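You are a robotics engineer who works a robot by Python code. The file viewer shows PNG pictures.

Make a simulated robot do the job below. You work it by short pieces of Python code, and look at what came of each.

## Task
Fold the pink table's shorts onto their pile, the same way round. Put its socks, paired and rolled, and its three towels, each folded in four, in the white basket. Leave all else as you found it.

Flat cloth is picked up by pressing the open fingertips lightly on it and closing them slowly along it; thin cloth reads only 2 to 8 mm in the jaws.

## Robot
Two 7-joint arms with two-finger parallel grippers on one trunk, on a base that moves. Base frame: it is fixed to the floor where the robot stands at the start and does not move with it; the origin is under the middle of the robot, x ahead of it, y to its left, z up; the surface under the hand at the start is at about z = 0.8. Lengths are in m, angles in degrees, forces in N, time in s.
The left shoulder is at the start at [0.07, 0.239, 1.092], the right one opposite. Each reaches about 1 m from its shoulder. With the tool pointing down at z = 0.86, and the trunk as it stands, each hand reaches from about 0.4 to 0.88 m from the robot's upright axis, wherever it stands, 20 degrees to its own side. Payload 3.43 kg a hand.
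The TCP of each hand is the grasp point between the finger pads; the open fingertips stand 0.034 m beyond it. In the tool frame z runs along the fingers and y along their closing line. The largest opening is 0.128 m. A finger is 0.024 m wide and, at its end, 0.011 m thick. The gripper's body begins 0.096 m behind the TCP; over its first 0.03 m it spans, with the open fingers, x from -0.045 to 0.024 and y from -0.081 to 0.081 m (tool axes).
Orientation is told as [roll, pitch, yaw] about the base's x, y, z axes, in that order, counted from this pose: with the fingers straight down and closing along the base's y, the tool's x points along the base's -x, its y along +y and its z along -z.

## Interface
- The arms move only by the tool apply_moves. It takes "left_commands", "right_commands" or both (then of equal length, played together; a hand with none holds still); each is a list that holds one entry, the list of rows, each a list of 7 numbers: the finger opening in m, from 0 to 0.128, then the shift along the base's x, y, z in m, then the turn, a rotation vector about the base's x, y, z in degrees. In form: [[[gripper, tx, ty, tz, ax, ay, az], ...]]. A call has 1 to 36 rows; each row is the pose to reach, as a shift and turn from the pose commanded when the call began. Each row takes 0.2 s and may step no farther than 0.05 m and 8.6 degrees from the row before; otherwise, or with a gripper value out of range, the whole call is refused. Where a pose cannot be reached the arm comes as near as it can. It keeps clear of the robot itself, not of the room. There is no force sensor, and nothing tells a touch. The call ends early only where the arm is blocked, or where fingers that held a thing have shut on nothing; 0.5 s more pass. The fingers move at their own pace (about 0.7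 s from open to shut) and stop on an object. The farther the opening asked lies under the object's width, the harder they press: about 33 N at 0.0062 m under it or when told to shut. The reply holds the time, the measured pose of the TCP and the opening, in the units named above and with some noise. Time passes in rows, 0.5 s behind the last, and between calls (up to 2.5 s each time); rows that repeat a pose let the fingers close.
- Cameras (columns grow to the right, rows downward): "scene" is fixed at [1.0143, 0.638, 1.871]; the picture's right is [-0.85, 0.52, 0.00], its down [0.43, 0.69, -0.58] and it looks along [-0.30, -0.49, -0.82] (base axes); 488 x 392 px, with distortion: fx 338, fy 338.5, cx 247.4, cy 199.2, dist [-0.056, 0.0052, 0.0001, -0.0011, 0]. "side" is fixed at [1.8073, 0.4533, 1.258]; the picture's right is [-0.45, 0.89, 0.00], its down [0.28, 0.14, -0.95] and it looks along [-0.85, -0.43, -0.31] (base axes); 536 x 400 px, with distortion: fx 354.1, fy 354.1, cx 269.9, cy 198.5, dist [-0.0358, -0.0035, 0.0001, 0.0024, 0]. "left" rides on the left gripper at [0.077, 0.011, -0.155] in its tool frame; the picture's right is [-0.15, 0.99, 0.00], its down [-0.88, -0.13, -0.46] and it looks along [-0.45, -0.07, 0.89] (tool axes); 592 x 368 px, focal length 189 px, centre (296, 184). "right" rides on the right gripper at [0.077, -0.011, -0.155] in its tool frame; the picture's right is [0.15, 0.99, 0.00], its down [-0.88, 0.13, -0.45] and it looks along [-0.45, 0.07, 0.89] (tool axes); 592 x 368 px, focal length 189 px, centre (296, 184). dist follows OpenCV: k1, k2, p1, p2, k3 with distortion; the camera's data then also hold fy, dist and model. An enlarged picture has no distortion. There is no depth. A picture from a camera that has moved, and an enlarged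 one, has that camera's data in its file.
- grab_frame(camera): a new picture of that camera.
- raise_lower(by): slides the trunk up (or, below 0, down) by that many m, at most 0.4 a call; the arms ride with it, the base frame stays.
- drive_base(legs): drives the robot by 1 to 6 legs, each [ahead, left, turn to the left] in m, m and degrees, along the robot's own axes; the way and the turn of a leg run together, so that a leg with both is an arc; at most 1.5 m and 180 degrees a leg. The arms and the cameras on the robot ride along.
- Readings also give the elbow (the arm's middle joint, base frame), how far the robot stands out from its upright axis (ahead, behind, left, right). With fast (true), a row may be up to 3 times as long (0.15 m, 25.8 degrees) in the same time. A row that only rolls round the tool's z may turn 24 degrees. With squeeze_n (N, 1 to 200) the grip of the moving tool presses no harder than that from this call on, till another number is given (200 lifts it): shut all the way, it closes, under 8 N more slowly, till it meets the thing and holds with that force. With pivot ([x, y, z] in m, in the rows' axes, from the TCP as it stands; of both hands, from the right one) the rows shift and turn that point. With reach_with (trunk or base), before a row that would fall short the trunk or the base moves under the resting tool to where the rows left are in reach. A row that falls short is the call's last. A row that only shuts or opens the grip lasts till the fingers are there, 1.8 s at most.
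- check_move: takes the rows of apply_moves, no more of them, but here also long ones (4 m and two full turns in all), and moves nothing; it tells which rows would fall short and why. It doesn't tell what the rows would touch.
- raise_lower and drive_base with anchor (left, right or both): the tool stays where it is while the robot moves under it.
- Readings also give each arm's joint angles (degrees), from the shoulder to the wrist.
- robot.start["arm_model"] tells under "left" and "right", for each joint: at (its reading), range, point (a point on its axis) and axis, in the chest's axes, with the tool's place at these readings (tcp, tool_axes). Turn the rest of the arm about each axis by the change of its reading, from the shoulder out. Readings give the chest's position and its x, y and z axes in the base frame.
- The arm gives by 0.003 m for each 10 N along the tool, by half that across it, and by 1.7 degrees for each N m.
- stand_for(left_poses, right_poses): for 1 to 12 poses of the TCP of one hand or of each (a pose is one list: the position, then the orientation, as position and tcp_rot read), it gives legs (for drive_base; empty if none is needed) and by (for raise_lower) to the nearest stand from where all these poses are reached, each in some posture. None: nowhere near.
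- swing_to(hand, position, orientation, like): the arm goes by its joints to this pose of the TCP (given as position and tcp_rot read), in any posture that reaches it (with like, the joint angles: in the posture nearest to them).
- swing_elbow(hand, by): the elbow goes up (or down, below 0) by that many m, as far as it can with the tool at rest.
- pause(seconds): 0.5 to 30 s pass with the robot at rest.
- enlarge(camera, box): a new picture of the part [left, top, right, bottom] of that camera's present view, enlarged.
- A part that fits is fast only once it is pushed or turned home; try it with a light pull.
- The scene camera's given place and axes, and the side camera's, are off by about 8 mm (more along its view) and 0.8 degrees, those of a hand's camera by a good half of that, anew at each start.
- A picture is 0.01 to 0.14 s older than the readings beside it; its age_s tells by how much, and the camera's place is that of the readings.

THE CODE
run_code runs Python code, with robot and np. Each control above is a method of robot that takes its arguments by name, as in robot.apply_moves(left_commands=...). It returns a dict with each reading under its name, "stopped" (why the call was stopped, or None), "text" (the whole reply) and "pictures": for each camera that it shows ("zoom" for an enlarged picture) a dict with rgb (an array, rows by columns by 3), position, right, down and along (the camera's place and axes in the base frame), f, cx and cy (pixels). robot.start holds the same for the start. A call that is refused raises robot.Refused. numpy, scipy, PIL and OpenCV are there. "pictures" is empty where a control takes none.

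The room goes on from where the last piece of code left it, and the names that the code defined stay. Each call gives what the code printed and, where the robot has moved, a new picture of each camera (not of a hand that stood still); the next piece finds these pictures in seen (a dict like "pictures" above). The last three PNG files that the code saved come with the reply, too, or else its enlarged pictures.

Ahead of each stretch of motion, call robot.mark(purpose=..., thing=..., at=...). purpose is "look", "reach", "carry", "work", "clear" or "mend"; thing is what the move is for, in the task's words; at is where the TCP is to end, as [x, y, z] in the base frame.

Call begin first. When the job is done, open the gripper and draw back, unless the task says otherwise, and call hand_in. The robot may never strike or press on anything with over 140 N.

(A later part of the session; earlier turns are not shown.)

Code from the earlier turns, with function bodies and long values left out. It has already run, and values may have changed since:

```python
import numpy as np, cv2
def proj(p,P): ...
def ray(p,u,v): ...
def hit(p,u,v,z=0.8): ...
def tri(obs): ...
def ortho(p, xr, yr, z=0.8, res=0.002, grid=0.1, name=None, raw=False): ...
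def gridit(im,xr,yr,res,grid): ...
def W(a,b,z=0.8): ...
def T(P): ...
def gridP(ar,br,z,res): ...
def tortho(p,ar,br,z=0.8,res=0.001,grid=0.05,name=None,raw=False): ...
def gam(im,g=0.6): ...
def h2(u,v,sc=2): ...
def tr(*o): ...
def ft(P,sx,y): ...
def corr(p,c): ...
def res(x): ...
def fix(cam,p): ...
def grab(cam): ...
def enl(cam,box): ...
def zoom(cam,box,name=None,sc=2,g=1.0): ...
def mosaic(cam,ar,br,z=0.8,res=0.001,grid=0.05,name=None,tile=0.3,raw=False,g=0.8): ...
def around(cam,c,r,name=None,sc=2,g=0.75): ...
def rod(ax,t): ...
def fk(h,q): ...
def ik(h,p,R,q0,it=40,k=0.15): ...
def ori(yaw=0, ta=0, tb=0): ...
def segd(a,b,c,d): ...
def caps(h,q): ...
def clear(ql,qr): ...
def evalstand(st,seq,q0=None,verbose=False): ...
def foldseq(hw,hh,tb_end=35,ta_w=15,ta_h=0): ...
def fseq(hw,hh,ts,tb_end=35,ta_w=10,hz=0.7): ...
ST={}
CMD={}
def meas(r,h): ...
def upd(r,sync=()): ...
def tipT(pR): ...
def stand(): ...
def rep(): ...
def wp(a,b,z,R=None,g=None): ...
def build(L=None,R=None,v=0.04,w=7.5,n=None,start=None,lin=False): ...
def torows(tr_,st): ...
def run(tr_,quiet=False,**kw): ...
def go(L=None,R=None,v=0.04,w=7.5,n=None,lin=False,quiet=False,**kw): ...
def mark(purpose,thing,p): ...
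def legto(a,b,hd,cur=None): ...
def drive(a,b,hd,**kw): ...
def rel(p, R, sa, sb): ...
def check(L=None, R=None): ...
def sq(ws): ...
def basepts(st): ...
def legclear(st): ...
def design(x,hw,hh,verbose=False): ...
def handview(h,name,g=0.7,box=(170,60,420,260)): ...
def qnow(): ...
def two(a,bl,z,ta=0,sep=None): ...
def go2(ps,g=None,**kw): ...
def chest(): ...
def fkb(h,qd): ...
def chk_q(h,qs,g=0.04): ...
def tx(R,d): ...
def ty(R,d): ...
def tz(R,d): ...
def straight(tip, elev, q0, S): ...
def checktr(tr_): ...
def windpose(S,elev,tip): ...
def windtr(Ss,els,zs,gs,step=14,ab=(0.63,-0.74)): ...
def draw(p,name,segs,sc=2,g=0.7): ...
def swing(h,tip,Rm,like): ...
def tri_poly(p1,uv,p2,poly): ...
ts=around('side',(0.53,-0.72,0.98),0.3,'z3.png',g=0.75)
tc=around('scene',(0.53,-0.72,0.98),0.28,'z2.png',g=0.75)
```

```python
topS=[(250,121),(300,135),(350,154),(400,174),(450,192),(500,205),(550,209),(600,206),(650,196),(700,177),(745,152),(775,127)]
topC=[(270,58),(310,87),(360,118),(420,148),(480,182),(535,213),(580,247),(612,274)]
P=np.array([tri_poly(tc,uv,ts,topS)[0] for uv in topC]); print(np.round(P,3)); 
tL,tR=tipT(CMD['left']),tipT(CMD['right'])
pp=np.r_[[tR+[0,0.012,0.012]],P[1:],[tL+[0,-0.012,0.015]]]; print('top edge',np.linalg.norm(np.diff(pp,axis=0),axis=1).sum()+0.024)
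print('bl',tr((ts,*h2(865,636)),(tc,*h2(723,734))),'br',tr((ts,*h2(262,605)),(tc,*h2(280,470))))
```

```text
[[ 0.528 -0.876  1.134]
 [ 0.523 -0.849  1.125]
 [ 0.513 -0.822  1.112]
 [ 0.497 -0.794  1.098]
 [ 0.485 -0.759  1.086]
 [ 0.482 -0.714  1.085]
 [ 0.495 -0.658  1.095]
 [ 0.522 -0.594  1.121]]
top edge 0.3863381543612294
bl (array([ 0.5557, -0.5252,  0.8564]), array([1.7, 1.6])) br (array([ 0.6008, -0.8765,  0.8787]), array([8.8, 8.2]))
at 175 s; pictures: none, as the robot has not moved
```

```python
SEP=0.366; BL=-0.545
mark('work','blue towel',(0.66,BL,0.99))
go2([two(0.53,BL,1.09,5),two(0.57,BL,1.055,3),two(0.66,BL,0.99,0)],v=[0.02,0.025,0.025])
ts=around('side',(0.6,-0.72,0.92),0.3,'z3.png',g=0.75)
tortho(grab('left'),(0.4,0.8),(-0.98,-0.46),z=0.803,res=0.0007,name='z1.png');tortho(grab('right'),(0.4,0.8),(-0.98,-0.46),z=0.803,res=0.0007,name='z2.png')
```

```text
left tip [ 0.6591 -0.5444  0.9897] cmd [ 0.66  -0.545  0.99 ] w 0.0026 dir [ 0. -0. -1.] q [118, 25, -113, 76, -63, 86, -45]
right tip [ 0.6597 -0.9098  0.9903] cmd [ 0.66  -0.911  0.99 ] w 0.0026 dir [ 0. -0. -1.] q [109, 28, -96, 76, -75, 97, -43]
t 178.6 stand [-0.038 -0.718 -0.5  ] chest z 1.0923 stopped None
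at 179 s; pictures: scene, right, left, side, z3.png, z1.png, z2.png
```

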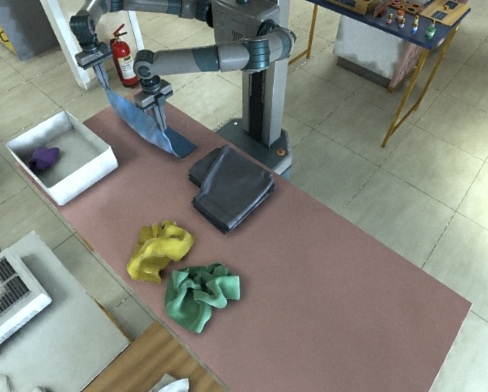

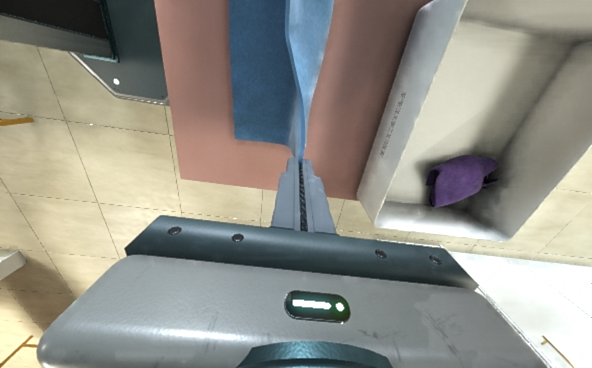

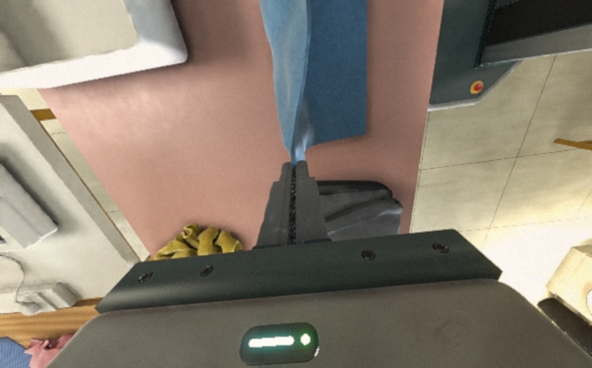

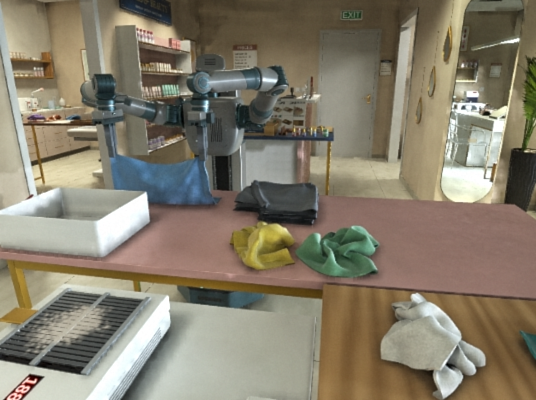

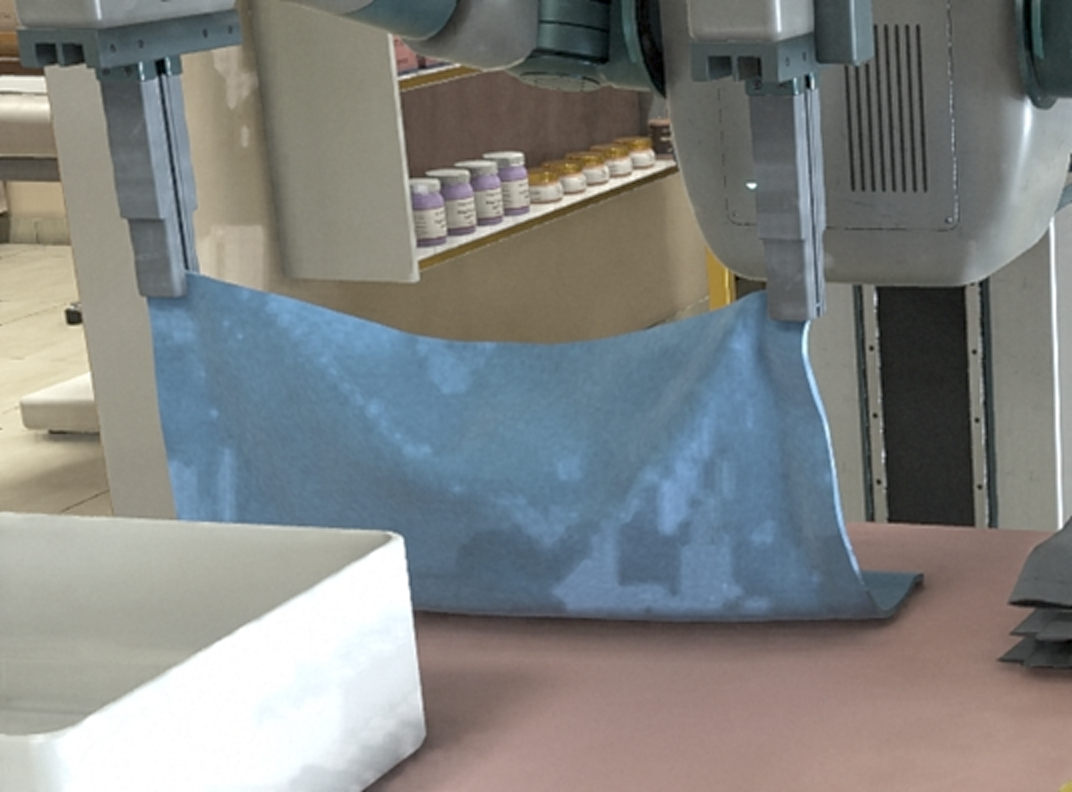

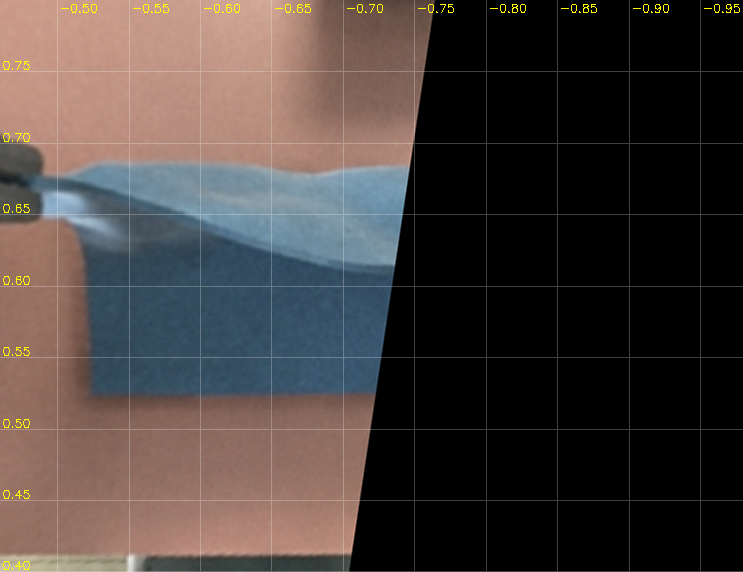

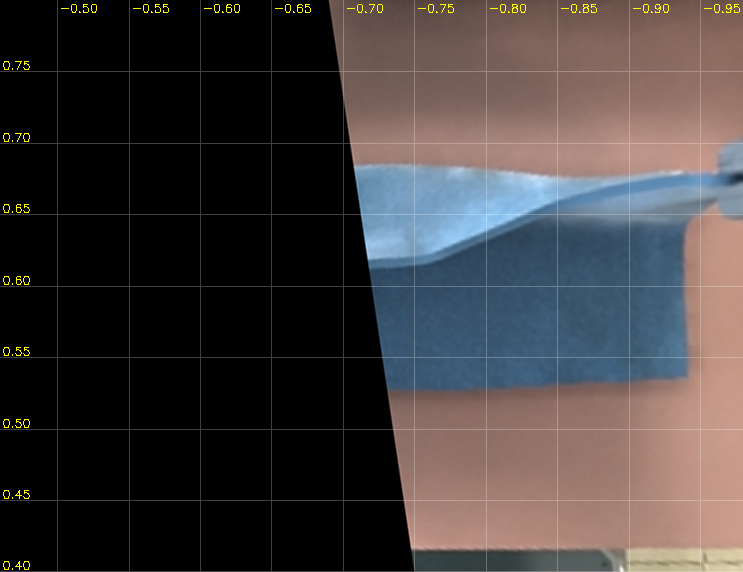

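```python
SEP=0.386; BL=-0.539
mark('work','blue towel',(0.548,BL,0.823))
go2([two(0.672,BL,0.958,8,0.38),two(0.625,BL,0.905,28),two(0.548,BL,0.826,48)],v=0.025)
im=mosaic('scene',(0.42,0.78),(-0.99,-0.47),z=0.808,res=0.0006,name='z3.png',tile=0.27,g=0.75)
handview('left','z1.png',box=(160,40,440,220),g=0.75);handview('right','z2.png',box=(160,40,440,220),g=0.75)
```

```text
left tip [ 0.5466 -0.5384  0.8262] cmd [ 0.548 -0.539  0.826] w 0.0026 dir [ 0.74  0.   -0.67] q [104, 38, -125, 142, -152, 83, 27]
right tip [ 0.5471 -0.9245  0.8257] cmd [ 0.548 -0.925  0.826] w 0.0026 dir [ 0.74 -0.   -0.67] q [91, 47, -110, 142, -152, 86, 13]
t 181.8 stand [-0.038 -0.718 -0.5  ] chest z 1.0914 stopped None
at 182 s; pictures: scene, right, left, side, z3.png, z1.png, z2.png
```

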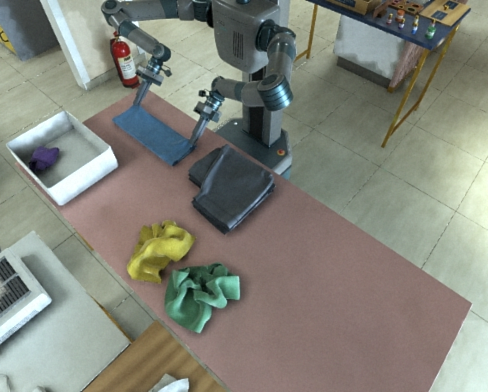

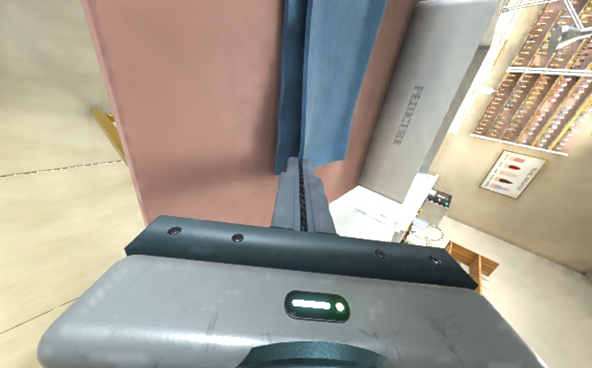

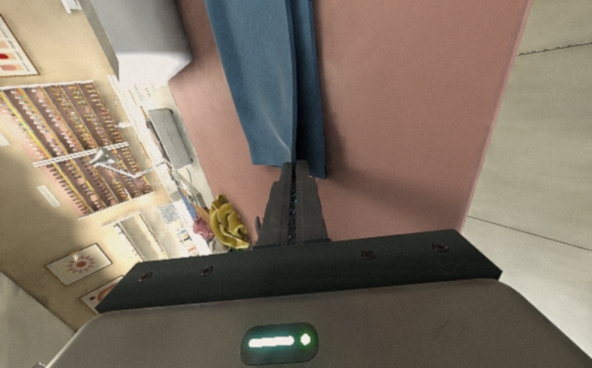

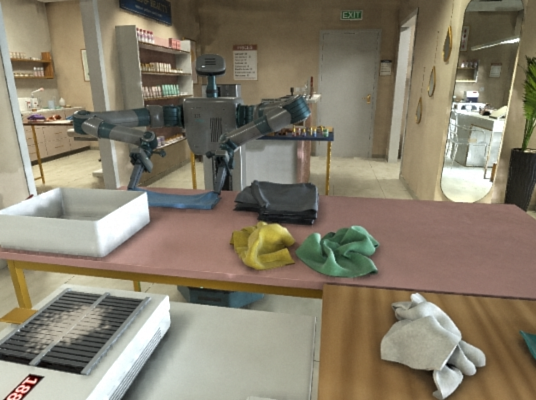

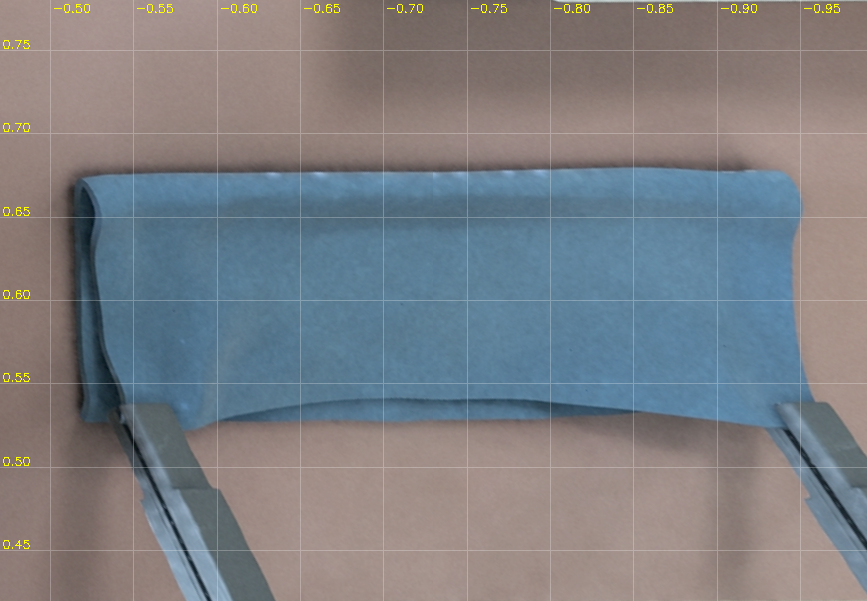

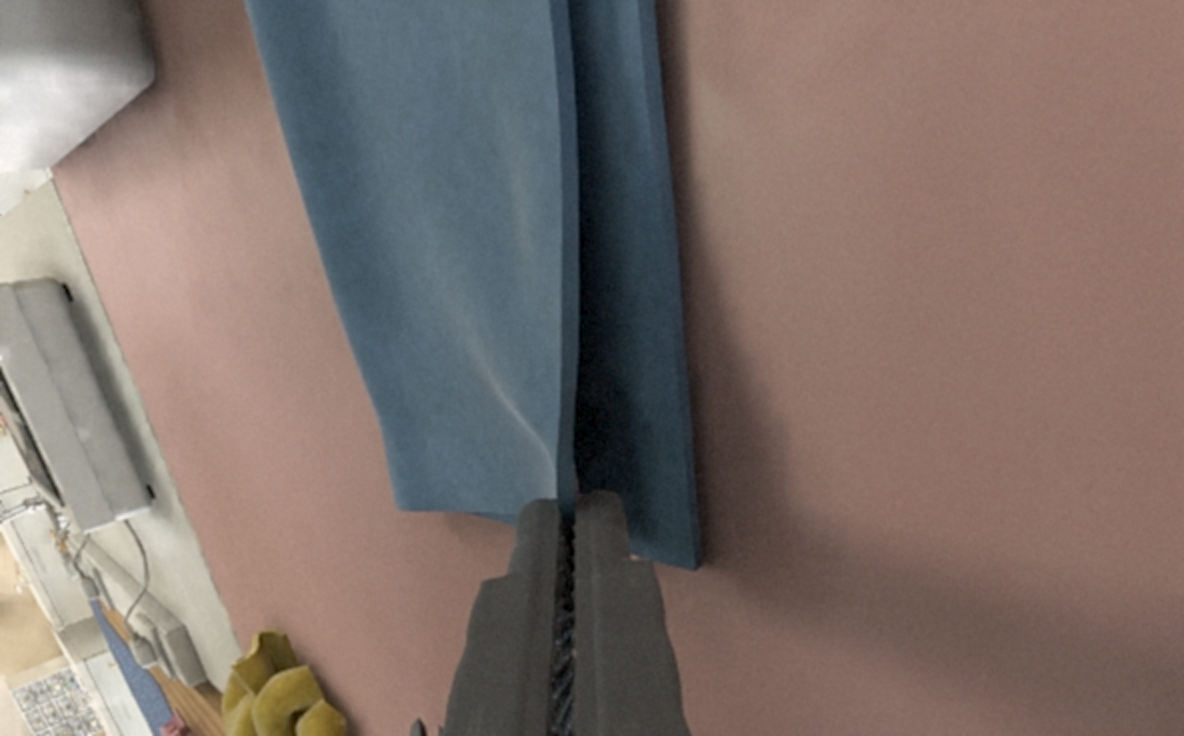

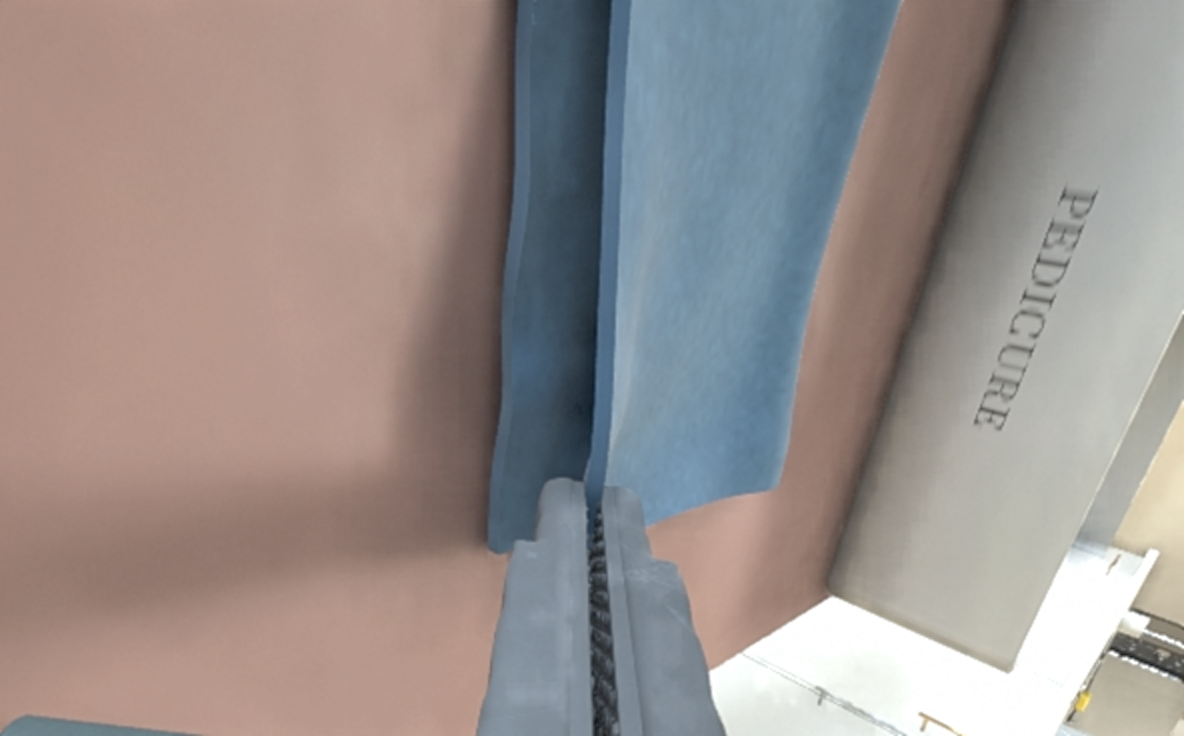

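```python
mark('clear','blue towel',(0.51,BL-SEP,0.85))
go(L=[wp(0.541,BL+0.003,0.821,ori(90,44)),wp(0.539,BL+0.003,0.823,ori(90,42),0.022),wp(0.507,BL+0.003,0.845,ori(90,30),0.028)],
   R=[wp(0.541,BL-SEP,0.821,ori(-90,44)),wp(0.539,BL-SEP,0.823,ori(-90,42),0.022),wp(0.507,BL-SEP,0.845,ori(-90,30),0.028)],n=[1,2,2],quiet=True)
mark('reach','blue towel',(0.606,-0.731,0.835))
go(L=[wp(0.53,-0.51,0.91,ori(80,12),0.035),wp(0.56,-0.45,0.97,ori(60,0),0.04)],R=[wp(0.545,-0.85,0.88,ori(-50,12),0.045),wp(0.606,-0.731,0.84,ori(0,0),0.062)],w=8.3)
im=mosaic('scene',(0.42,0.78),(-0.99,-0.47),z=0.808,res=0.0006,name='z3.png',tile=0.27,g=0.75)
tortho(grab('right'),(0.45,0.72),(-0.99,-0.47),z=0.808,res=0.0006,name='z2.png')
```

```text
left tip [ 0.5587 -0.449   0.9706] cmd [ 0.56 -0.45  0.97] w 0.0387 dir [-0. -0. -1.] q [123, 44, -115, 101, -68, 85, -69]
right tip [ 0.6048 -0.7289  0.8401] cmd [ 0.606 -0.731  0.84 ] w 0.0622 dir [ 0.  0. -1.] q [99, 14, -101, 84, -81, 82, -111]
t 186.8 stand [-0.038 -0.718 -0.5  ] chest z 1.0921 stopped None
at 187 s; pictures: scene, right, left, side, z3.png, z2.png
```

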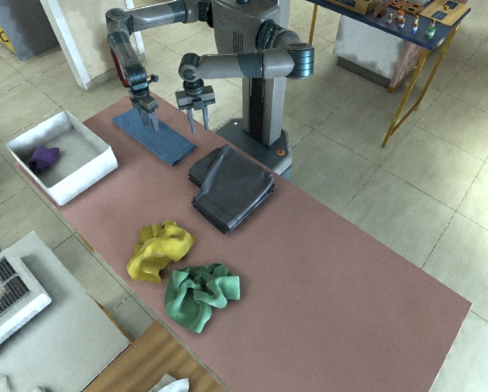

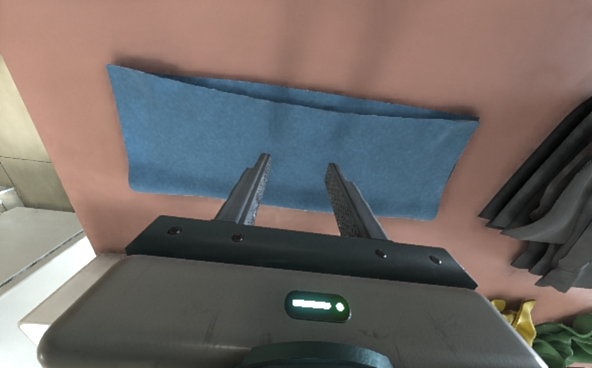

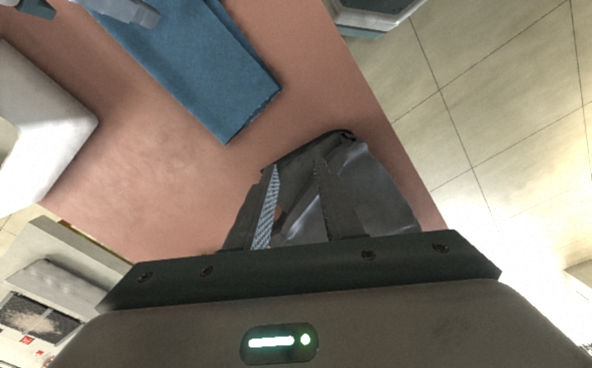

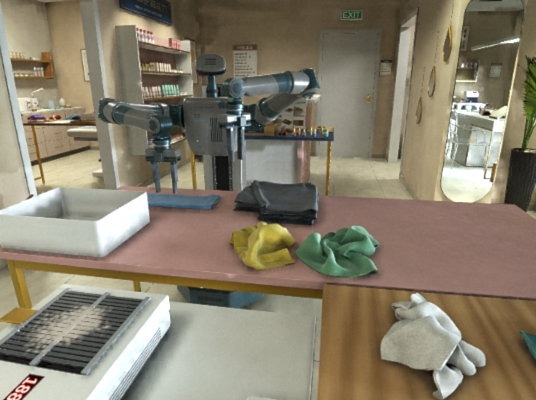

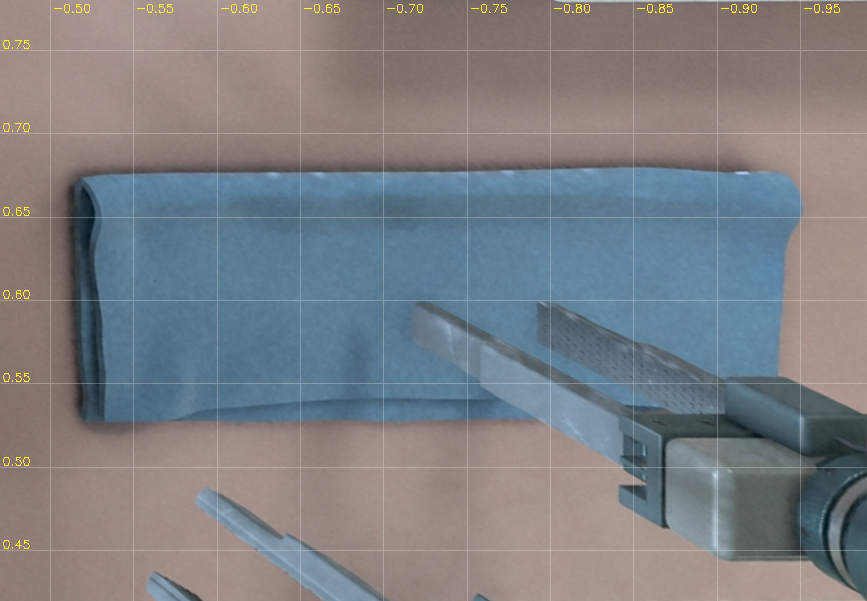

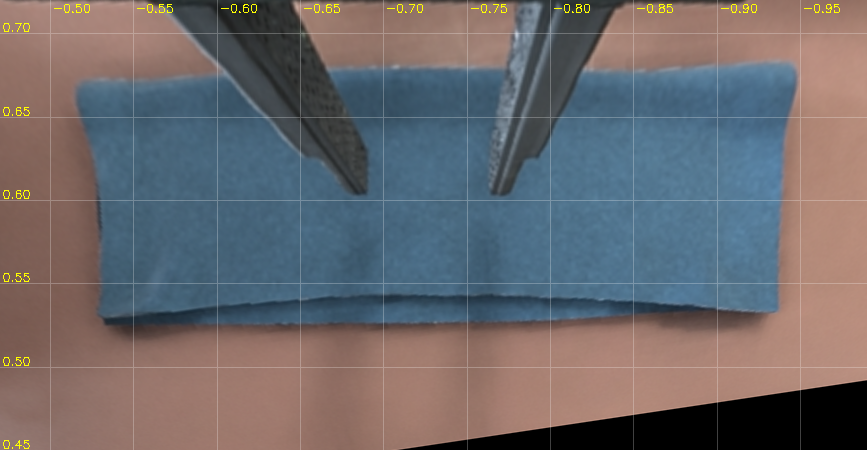

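```python
mark('work','blue towel',(0.608,-0.732,0.8))
go(R=[wp(0.608,-0.732,0.818),wp(0.608,-0.732,0.804)],v=[0.02,0.007])
go(R=[wp(0.608,-0.732,0.804,g=0),None],n=[7,1],lin=True)
handview('right','z2.png',box=(120,40,480,260),g=0.75)
if ST['right_gripper_width']>0.007:
    mark('work','blue towel',(0.608,-0.732,1.02))
    go(R=[wp(0.608,-0.732,0.84),wp(0.612,-0.732,1.03)],v=[0.018,0.03])
    around('side',(0.61,-0.73,0.94),0.2,'z3.png',g=0.75);around('scene',(0.61,-0.73,0.94),0.2,'z1.png',g=0.75)
```

```text
left tip [ 0.5587 -0.4484  0.9705] cmd [ 0.56 -0.45  0.97] w 0.0387 dir [-0. -0. -1.] q [123, 44, -115, 101, -68, 85, -69]
right tip [ 0.6076 -0.7299  0.8071] cmd [ 0.608 -0.732  0.804] w 0.0622 dir [ 0.  0. -1.] q [96, 13, -102, 84, -83, 80, -111]
t 188.1 stand [-0.038 -0.718 -0.5  ] chest z 1.0923 stopped None
left tip [ 0.559  -0.4484  0.9702] cmd [ 0.56 -0.45  0.97] w 0.0387 dir [-0. -0. -1.] q [123, 44, -115, 101, -68, 85, -69]
right tip [ 0.6078 -0.7304  0.8069] cmd [ 0.608 -0.732  0.804] w 0.0094 dir [ 0. -0. -1.] q [96, 14, -102, 84, -83, 80, -111]
t 190.0 stand [-0.038 -0.718 -0.5  ] chest z 1.0921 stopped None
left tip [ 0.5592 -0.4485  0.9701] cmd [ 0.56 -0.45  0.97] w 0.0387 dir [-0. -0. -1.] q [123, 44, -115, 101, -68, 85, -69]
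right tip [ 0.6109 -0.7319  1.0306] cmd [ 0.612 -0.732  1.03 ] w 0.0091 dir [ 0. -0. -1.] q [112, 12, -93, 74, -70, 97, -117]
t 193.3 stand [-0.038 -0.718 -0.5  ] chest z 1.0925 stopped None
at 194 s; pictures: scene, right, side, z2.png, z3.png, z1.png
```

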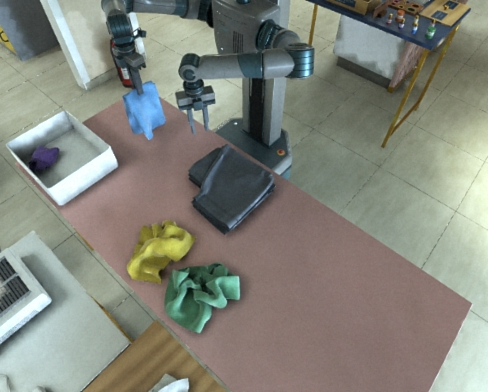

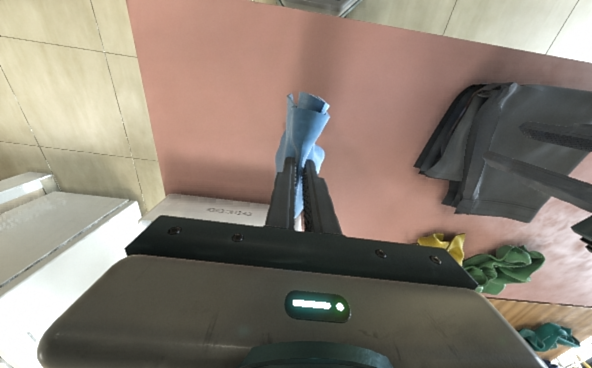

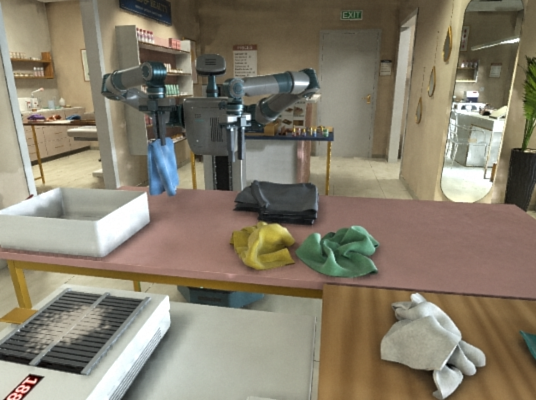

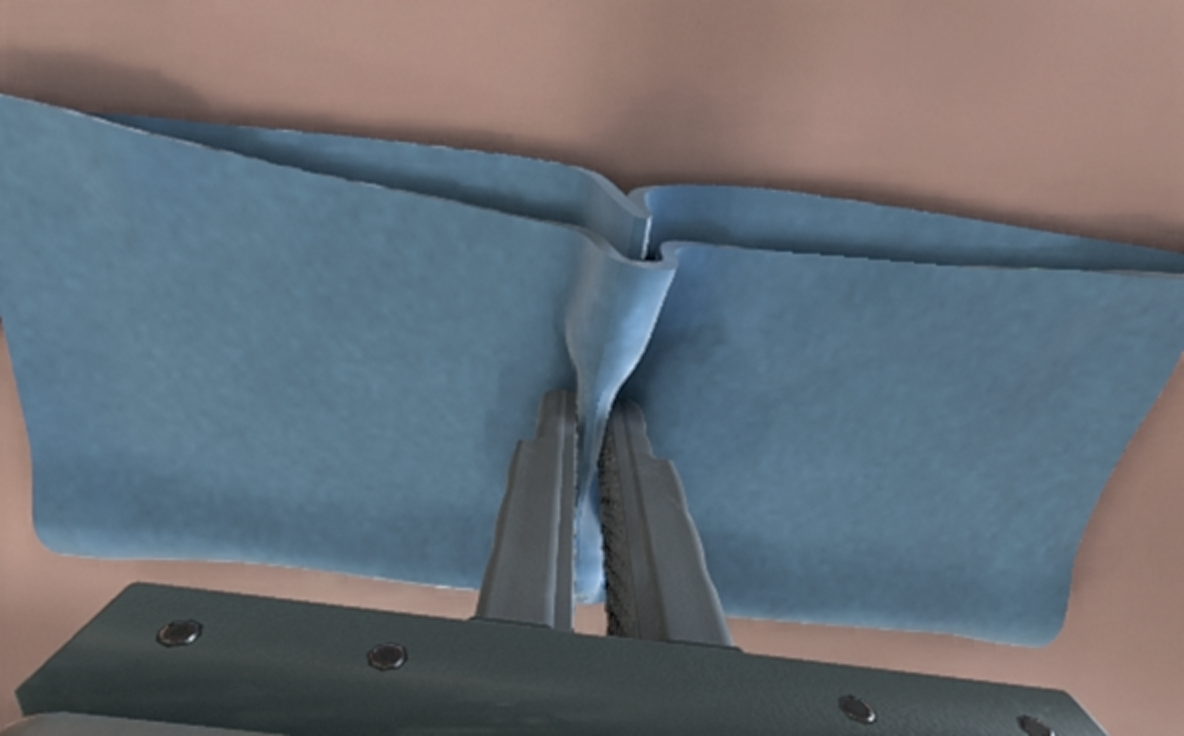

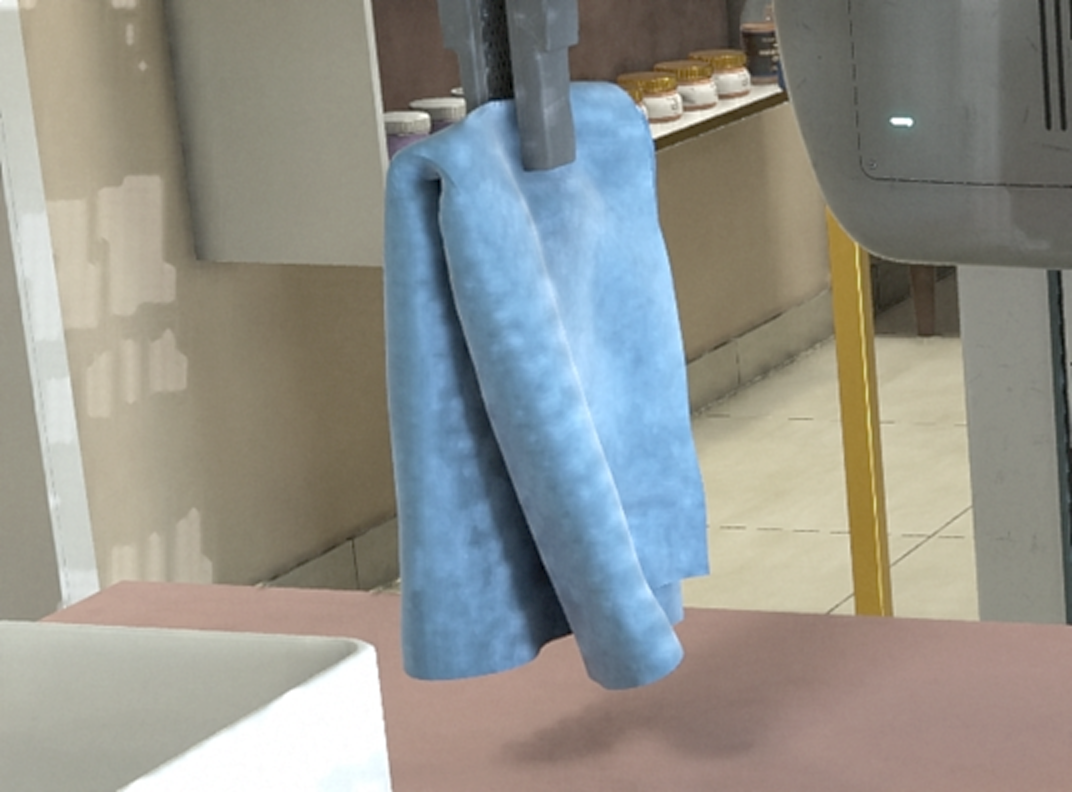

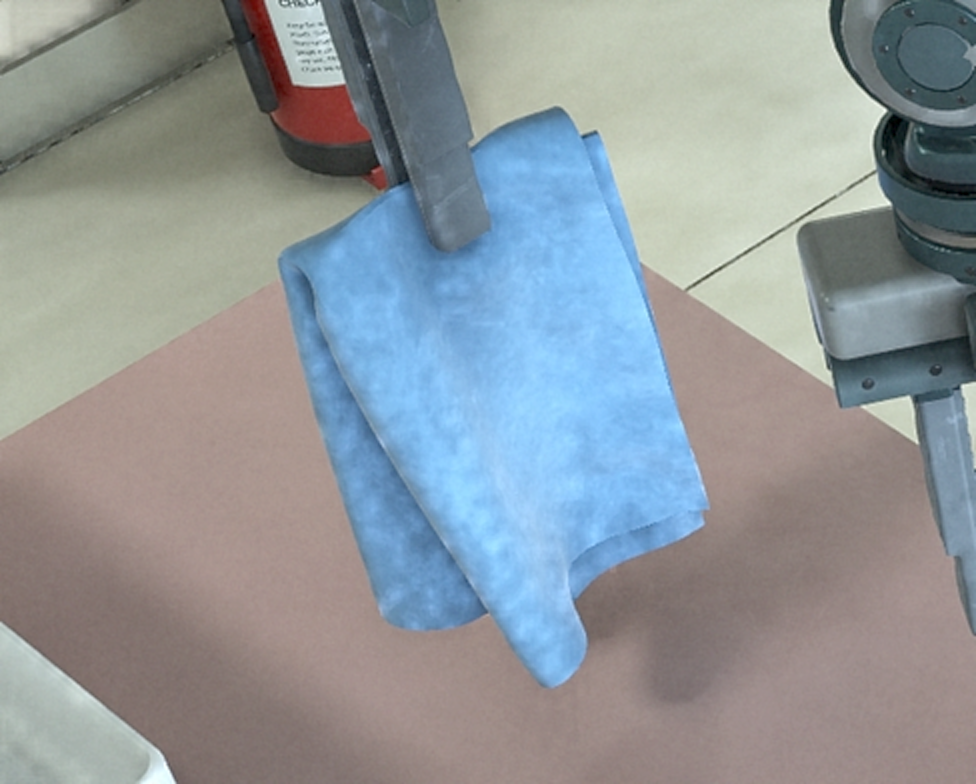

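```python
mark('carry','blue towel',(0.905,-0.785,1.125))
B=(0.17,-0.64,0)
hov=rel((0.905,-0.785,1.125),ori(0,8,8),B,stand())
go(R=[wp(*hov[0],hov[1])],v=0.035,quiet=True)
drive(*B)
im=mosaic('scene',(0.78,1.12),(-1.08,-0.66),z=0.82,res=0.0006,name='z1.png',tile=0.22,g=0.75)
tortho(grab('right'),(0.78,1.12),(-1.08,-0.66),z=0.815,res=0.0006,name='z2.png')
around('side',(0.9,-0.79,1.0),0.2,'z3.png',g=0.75)
```

```text
left tip [ 0.7627 -0.3647  0.9704] cmd [ 0.7627 -0.3647  0.9704] w 0.0387 dir [-0. -0. -1.] q [123, 44, -115, 101, -68, 85, -69]
right tip [ 0.9027 -0.7836  1.1256] cmd [ 0.9027 -0.7836  1.1256] w 0.009 dir [ 0.14  0.14 -0.98] q [116, 22, -90, 62, -72, 98, -137]
t 198.5 stand [ 0.166 -0.641  0.5  ] chest z 1.0918 stopped None
at 200 s; pictures: scene, right, left, side, z1.png, z2.png, z3.png
```

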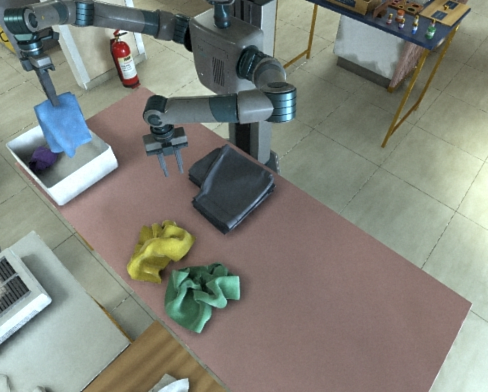

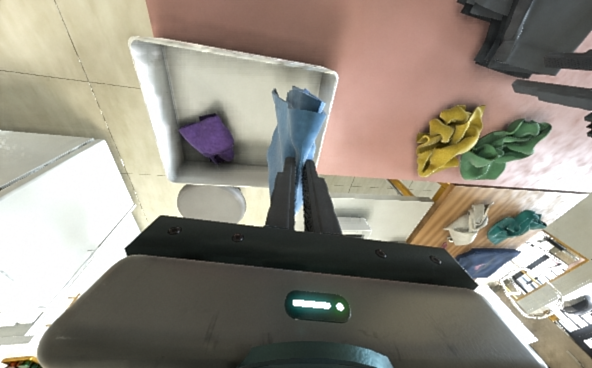

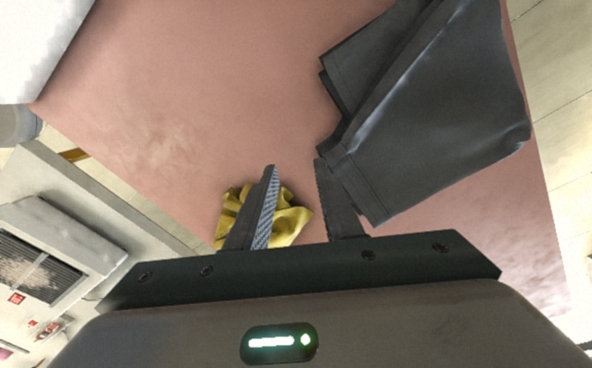

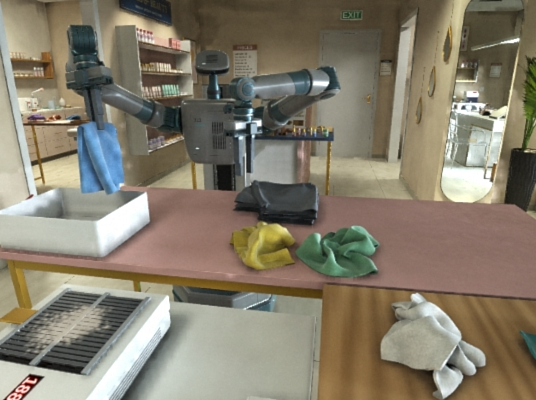

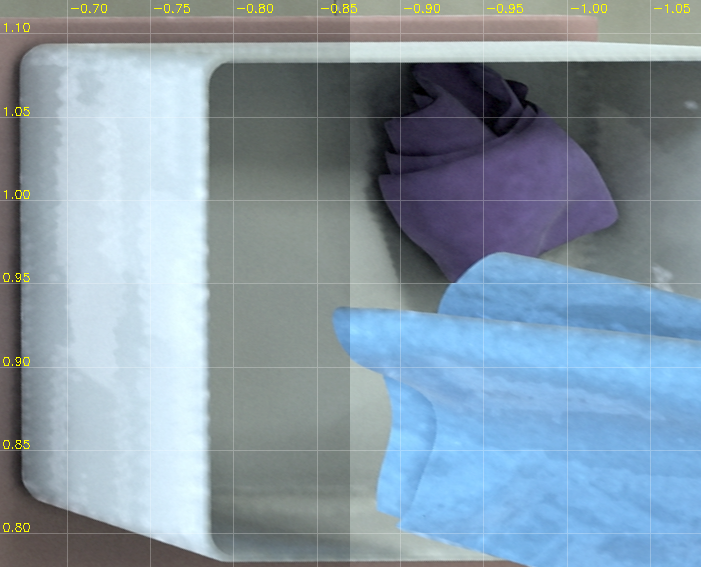

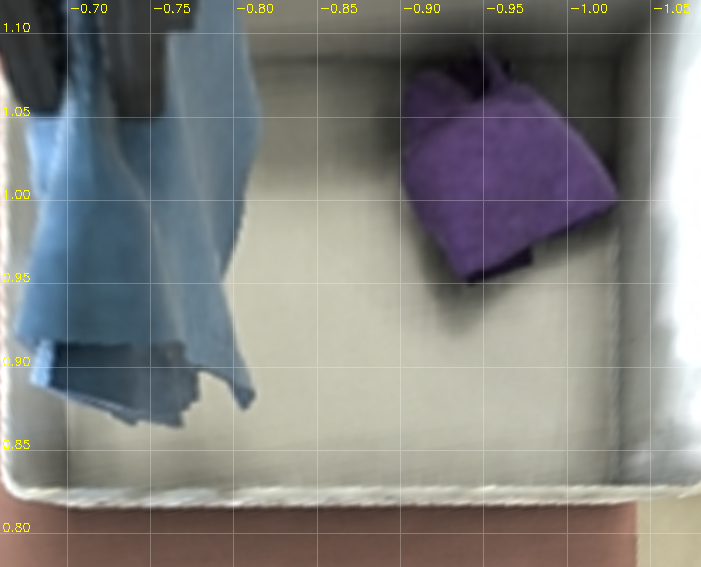

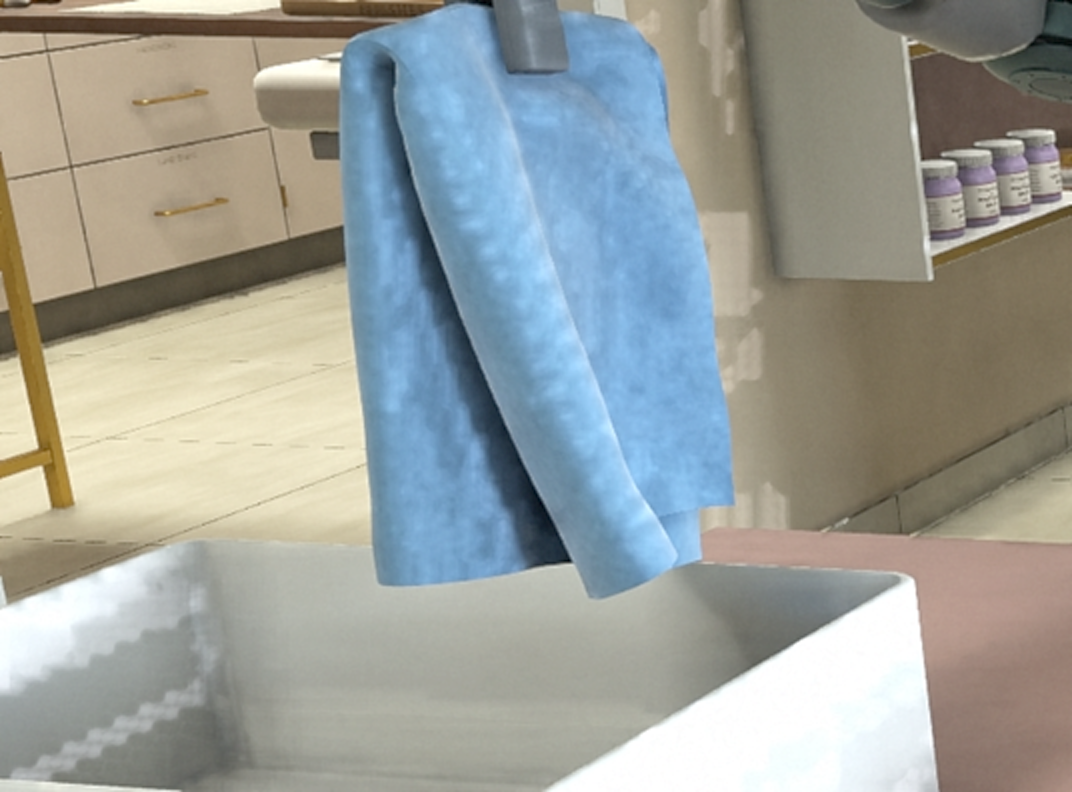

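```python
mark('carry','blue towel',(0.912,-0.83,0.905))
go(R=[wp(0.912,-0.778,1.07,ori(0,7,8)),wp(0.912,-0.748,1.005,ori(0,6,10)),wp(0.912,-0.77,0.965,ori(0,4,12)),wp(0.912,-0.83,0.908,ori(0,2,16))],v=[0.03,0.025,0.02,0.022])
around('scene',(0.91,-0.8,0.86),0.17,'z1.png',g=0.75);handview('right','z2.png',box=(130,20,470,230),g=0.75)
```

```text
left tip [ 0.7631 -0.3649  0.9702] cmd [ 0.7627 -0.3647  0.9704] w 0.0387 dir [ 0.  0. -1.] q [123, 44, -115, 101, -68, 85, -69]
right tip [ 0.9122 -0.8298  0.9076] cmd [ 0.912 -0.83   0.908] w 0.009 dir [ 0.03  0.28 -0.96] q [97, 33, -91, 71, -74, 83, -142]
t 203.7 stand [ 0.166 -0.641  0.5  ] chest z 1.0926 stopped None
at 204 s; pictures: scene, right, side, z1.png, z2.png
```

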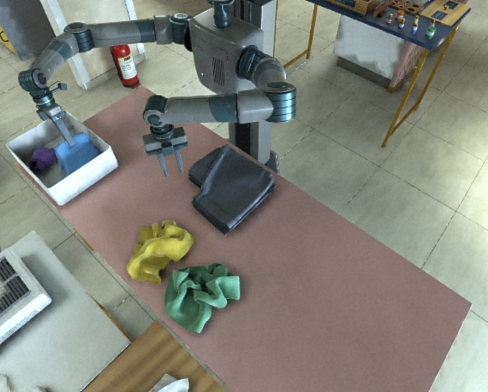

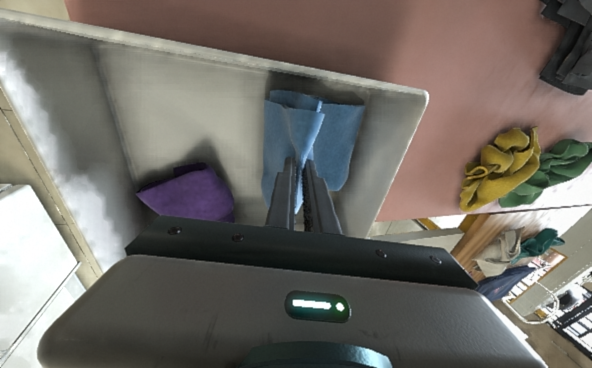

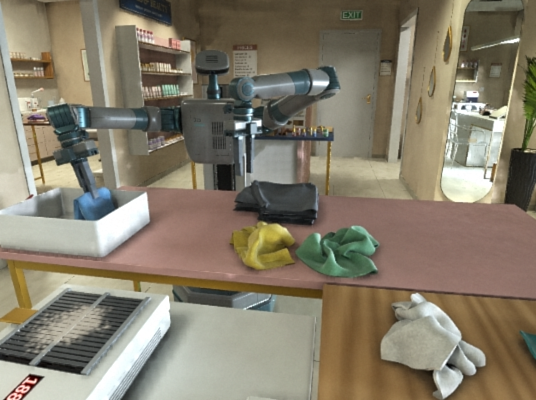

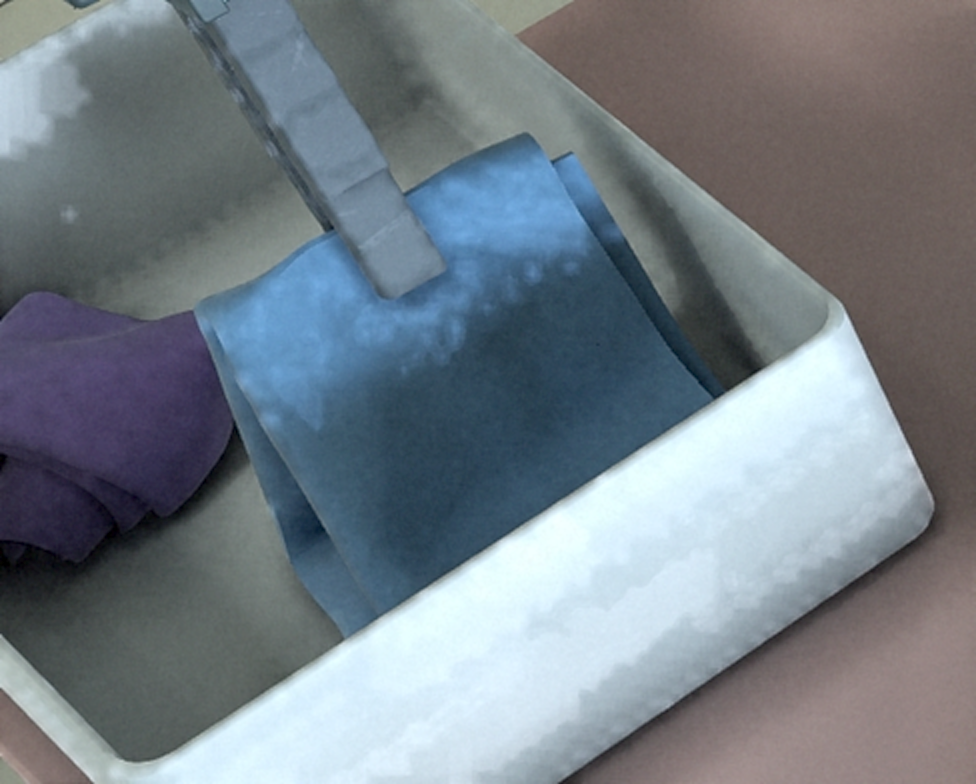

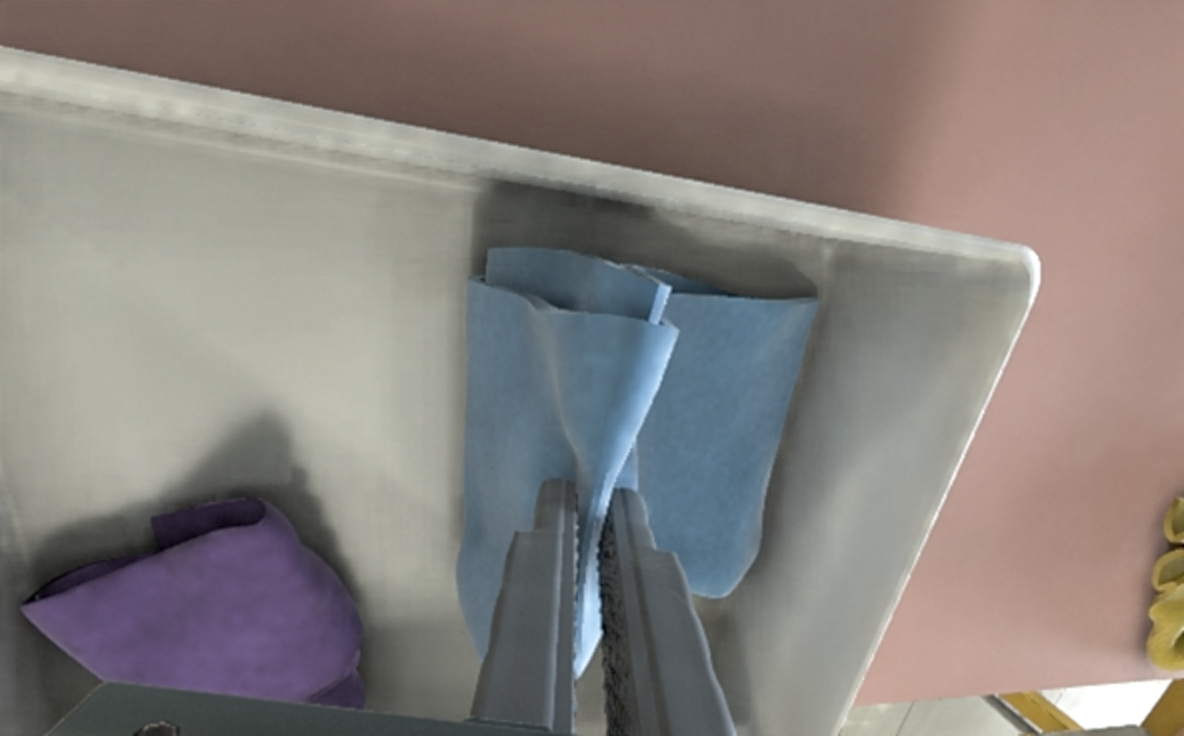

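```python
mark('carry','blue towel',(0.91,-0.897,0.834))
go(R=[wp(0.911,-0.872,0.872,ori(0,0,21)),wp(0.91,-0.897,0.834,ori(0,0,24))],v=0.018)
around('scene',(0.91,-0.83,0.83),0.17,'z1.png',g=0.75);handview('right','z2.png',box=(130,20,470,230),g=0.75)
```

```text
left tip [ 0.7631 -0.3653  0.9704] cmd [ 0.7627 -0.3647  0.9704] w 0.0387 dir [ 0.  0. -1.] q [123, 44, -115, 101, -68, 85, -69]
right tip [ 0.9103 -0.8967  0.8343] cmd [ 0.91  -0.897  0.834] w 0.0086 dir [-0.    0.41 -0.91] q [88, 40, -87, 66, -70, 80, -155]
t 205.6 stand [ 0.166 -0.641  0.5  ] chest z 1.0926 stopped None
at 206 s; pictures: scene, right, side, z1.png, z2.png
```

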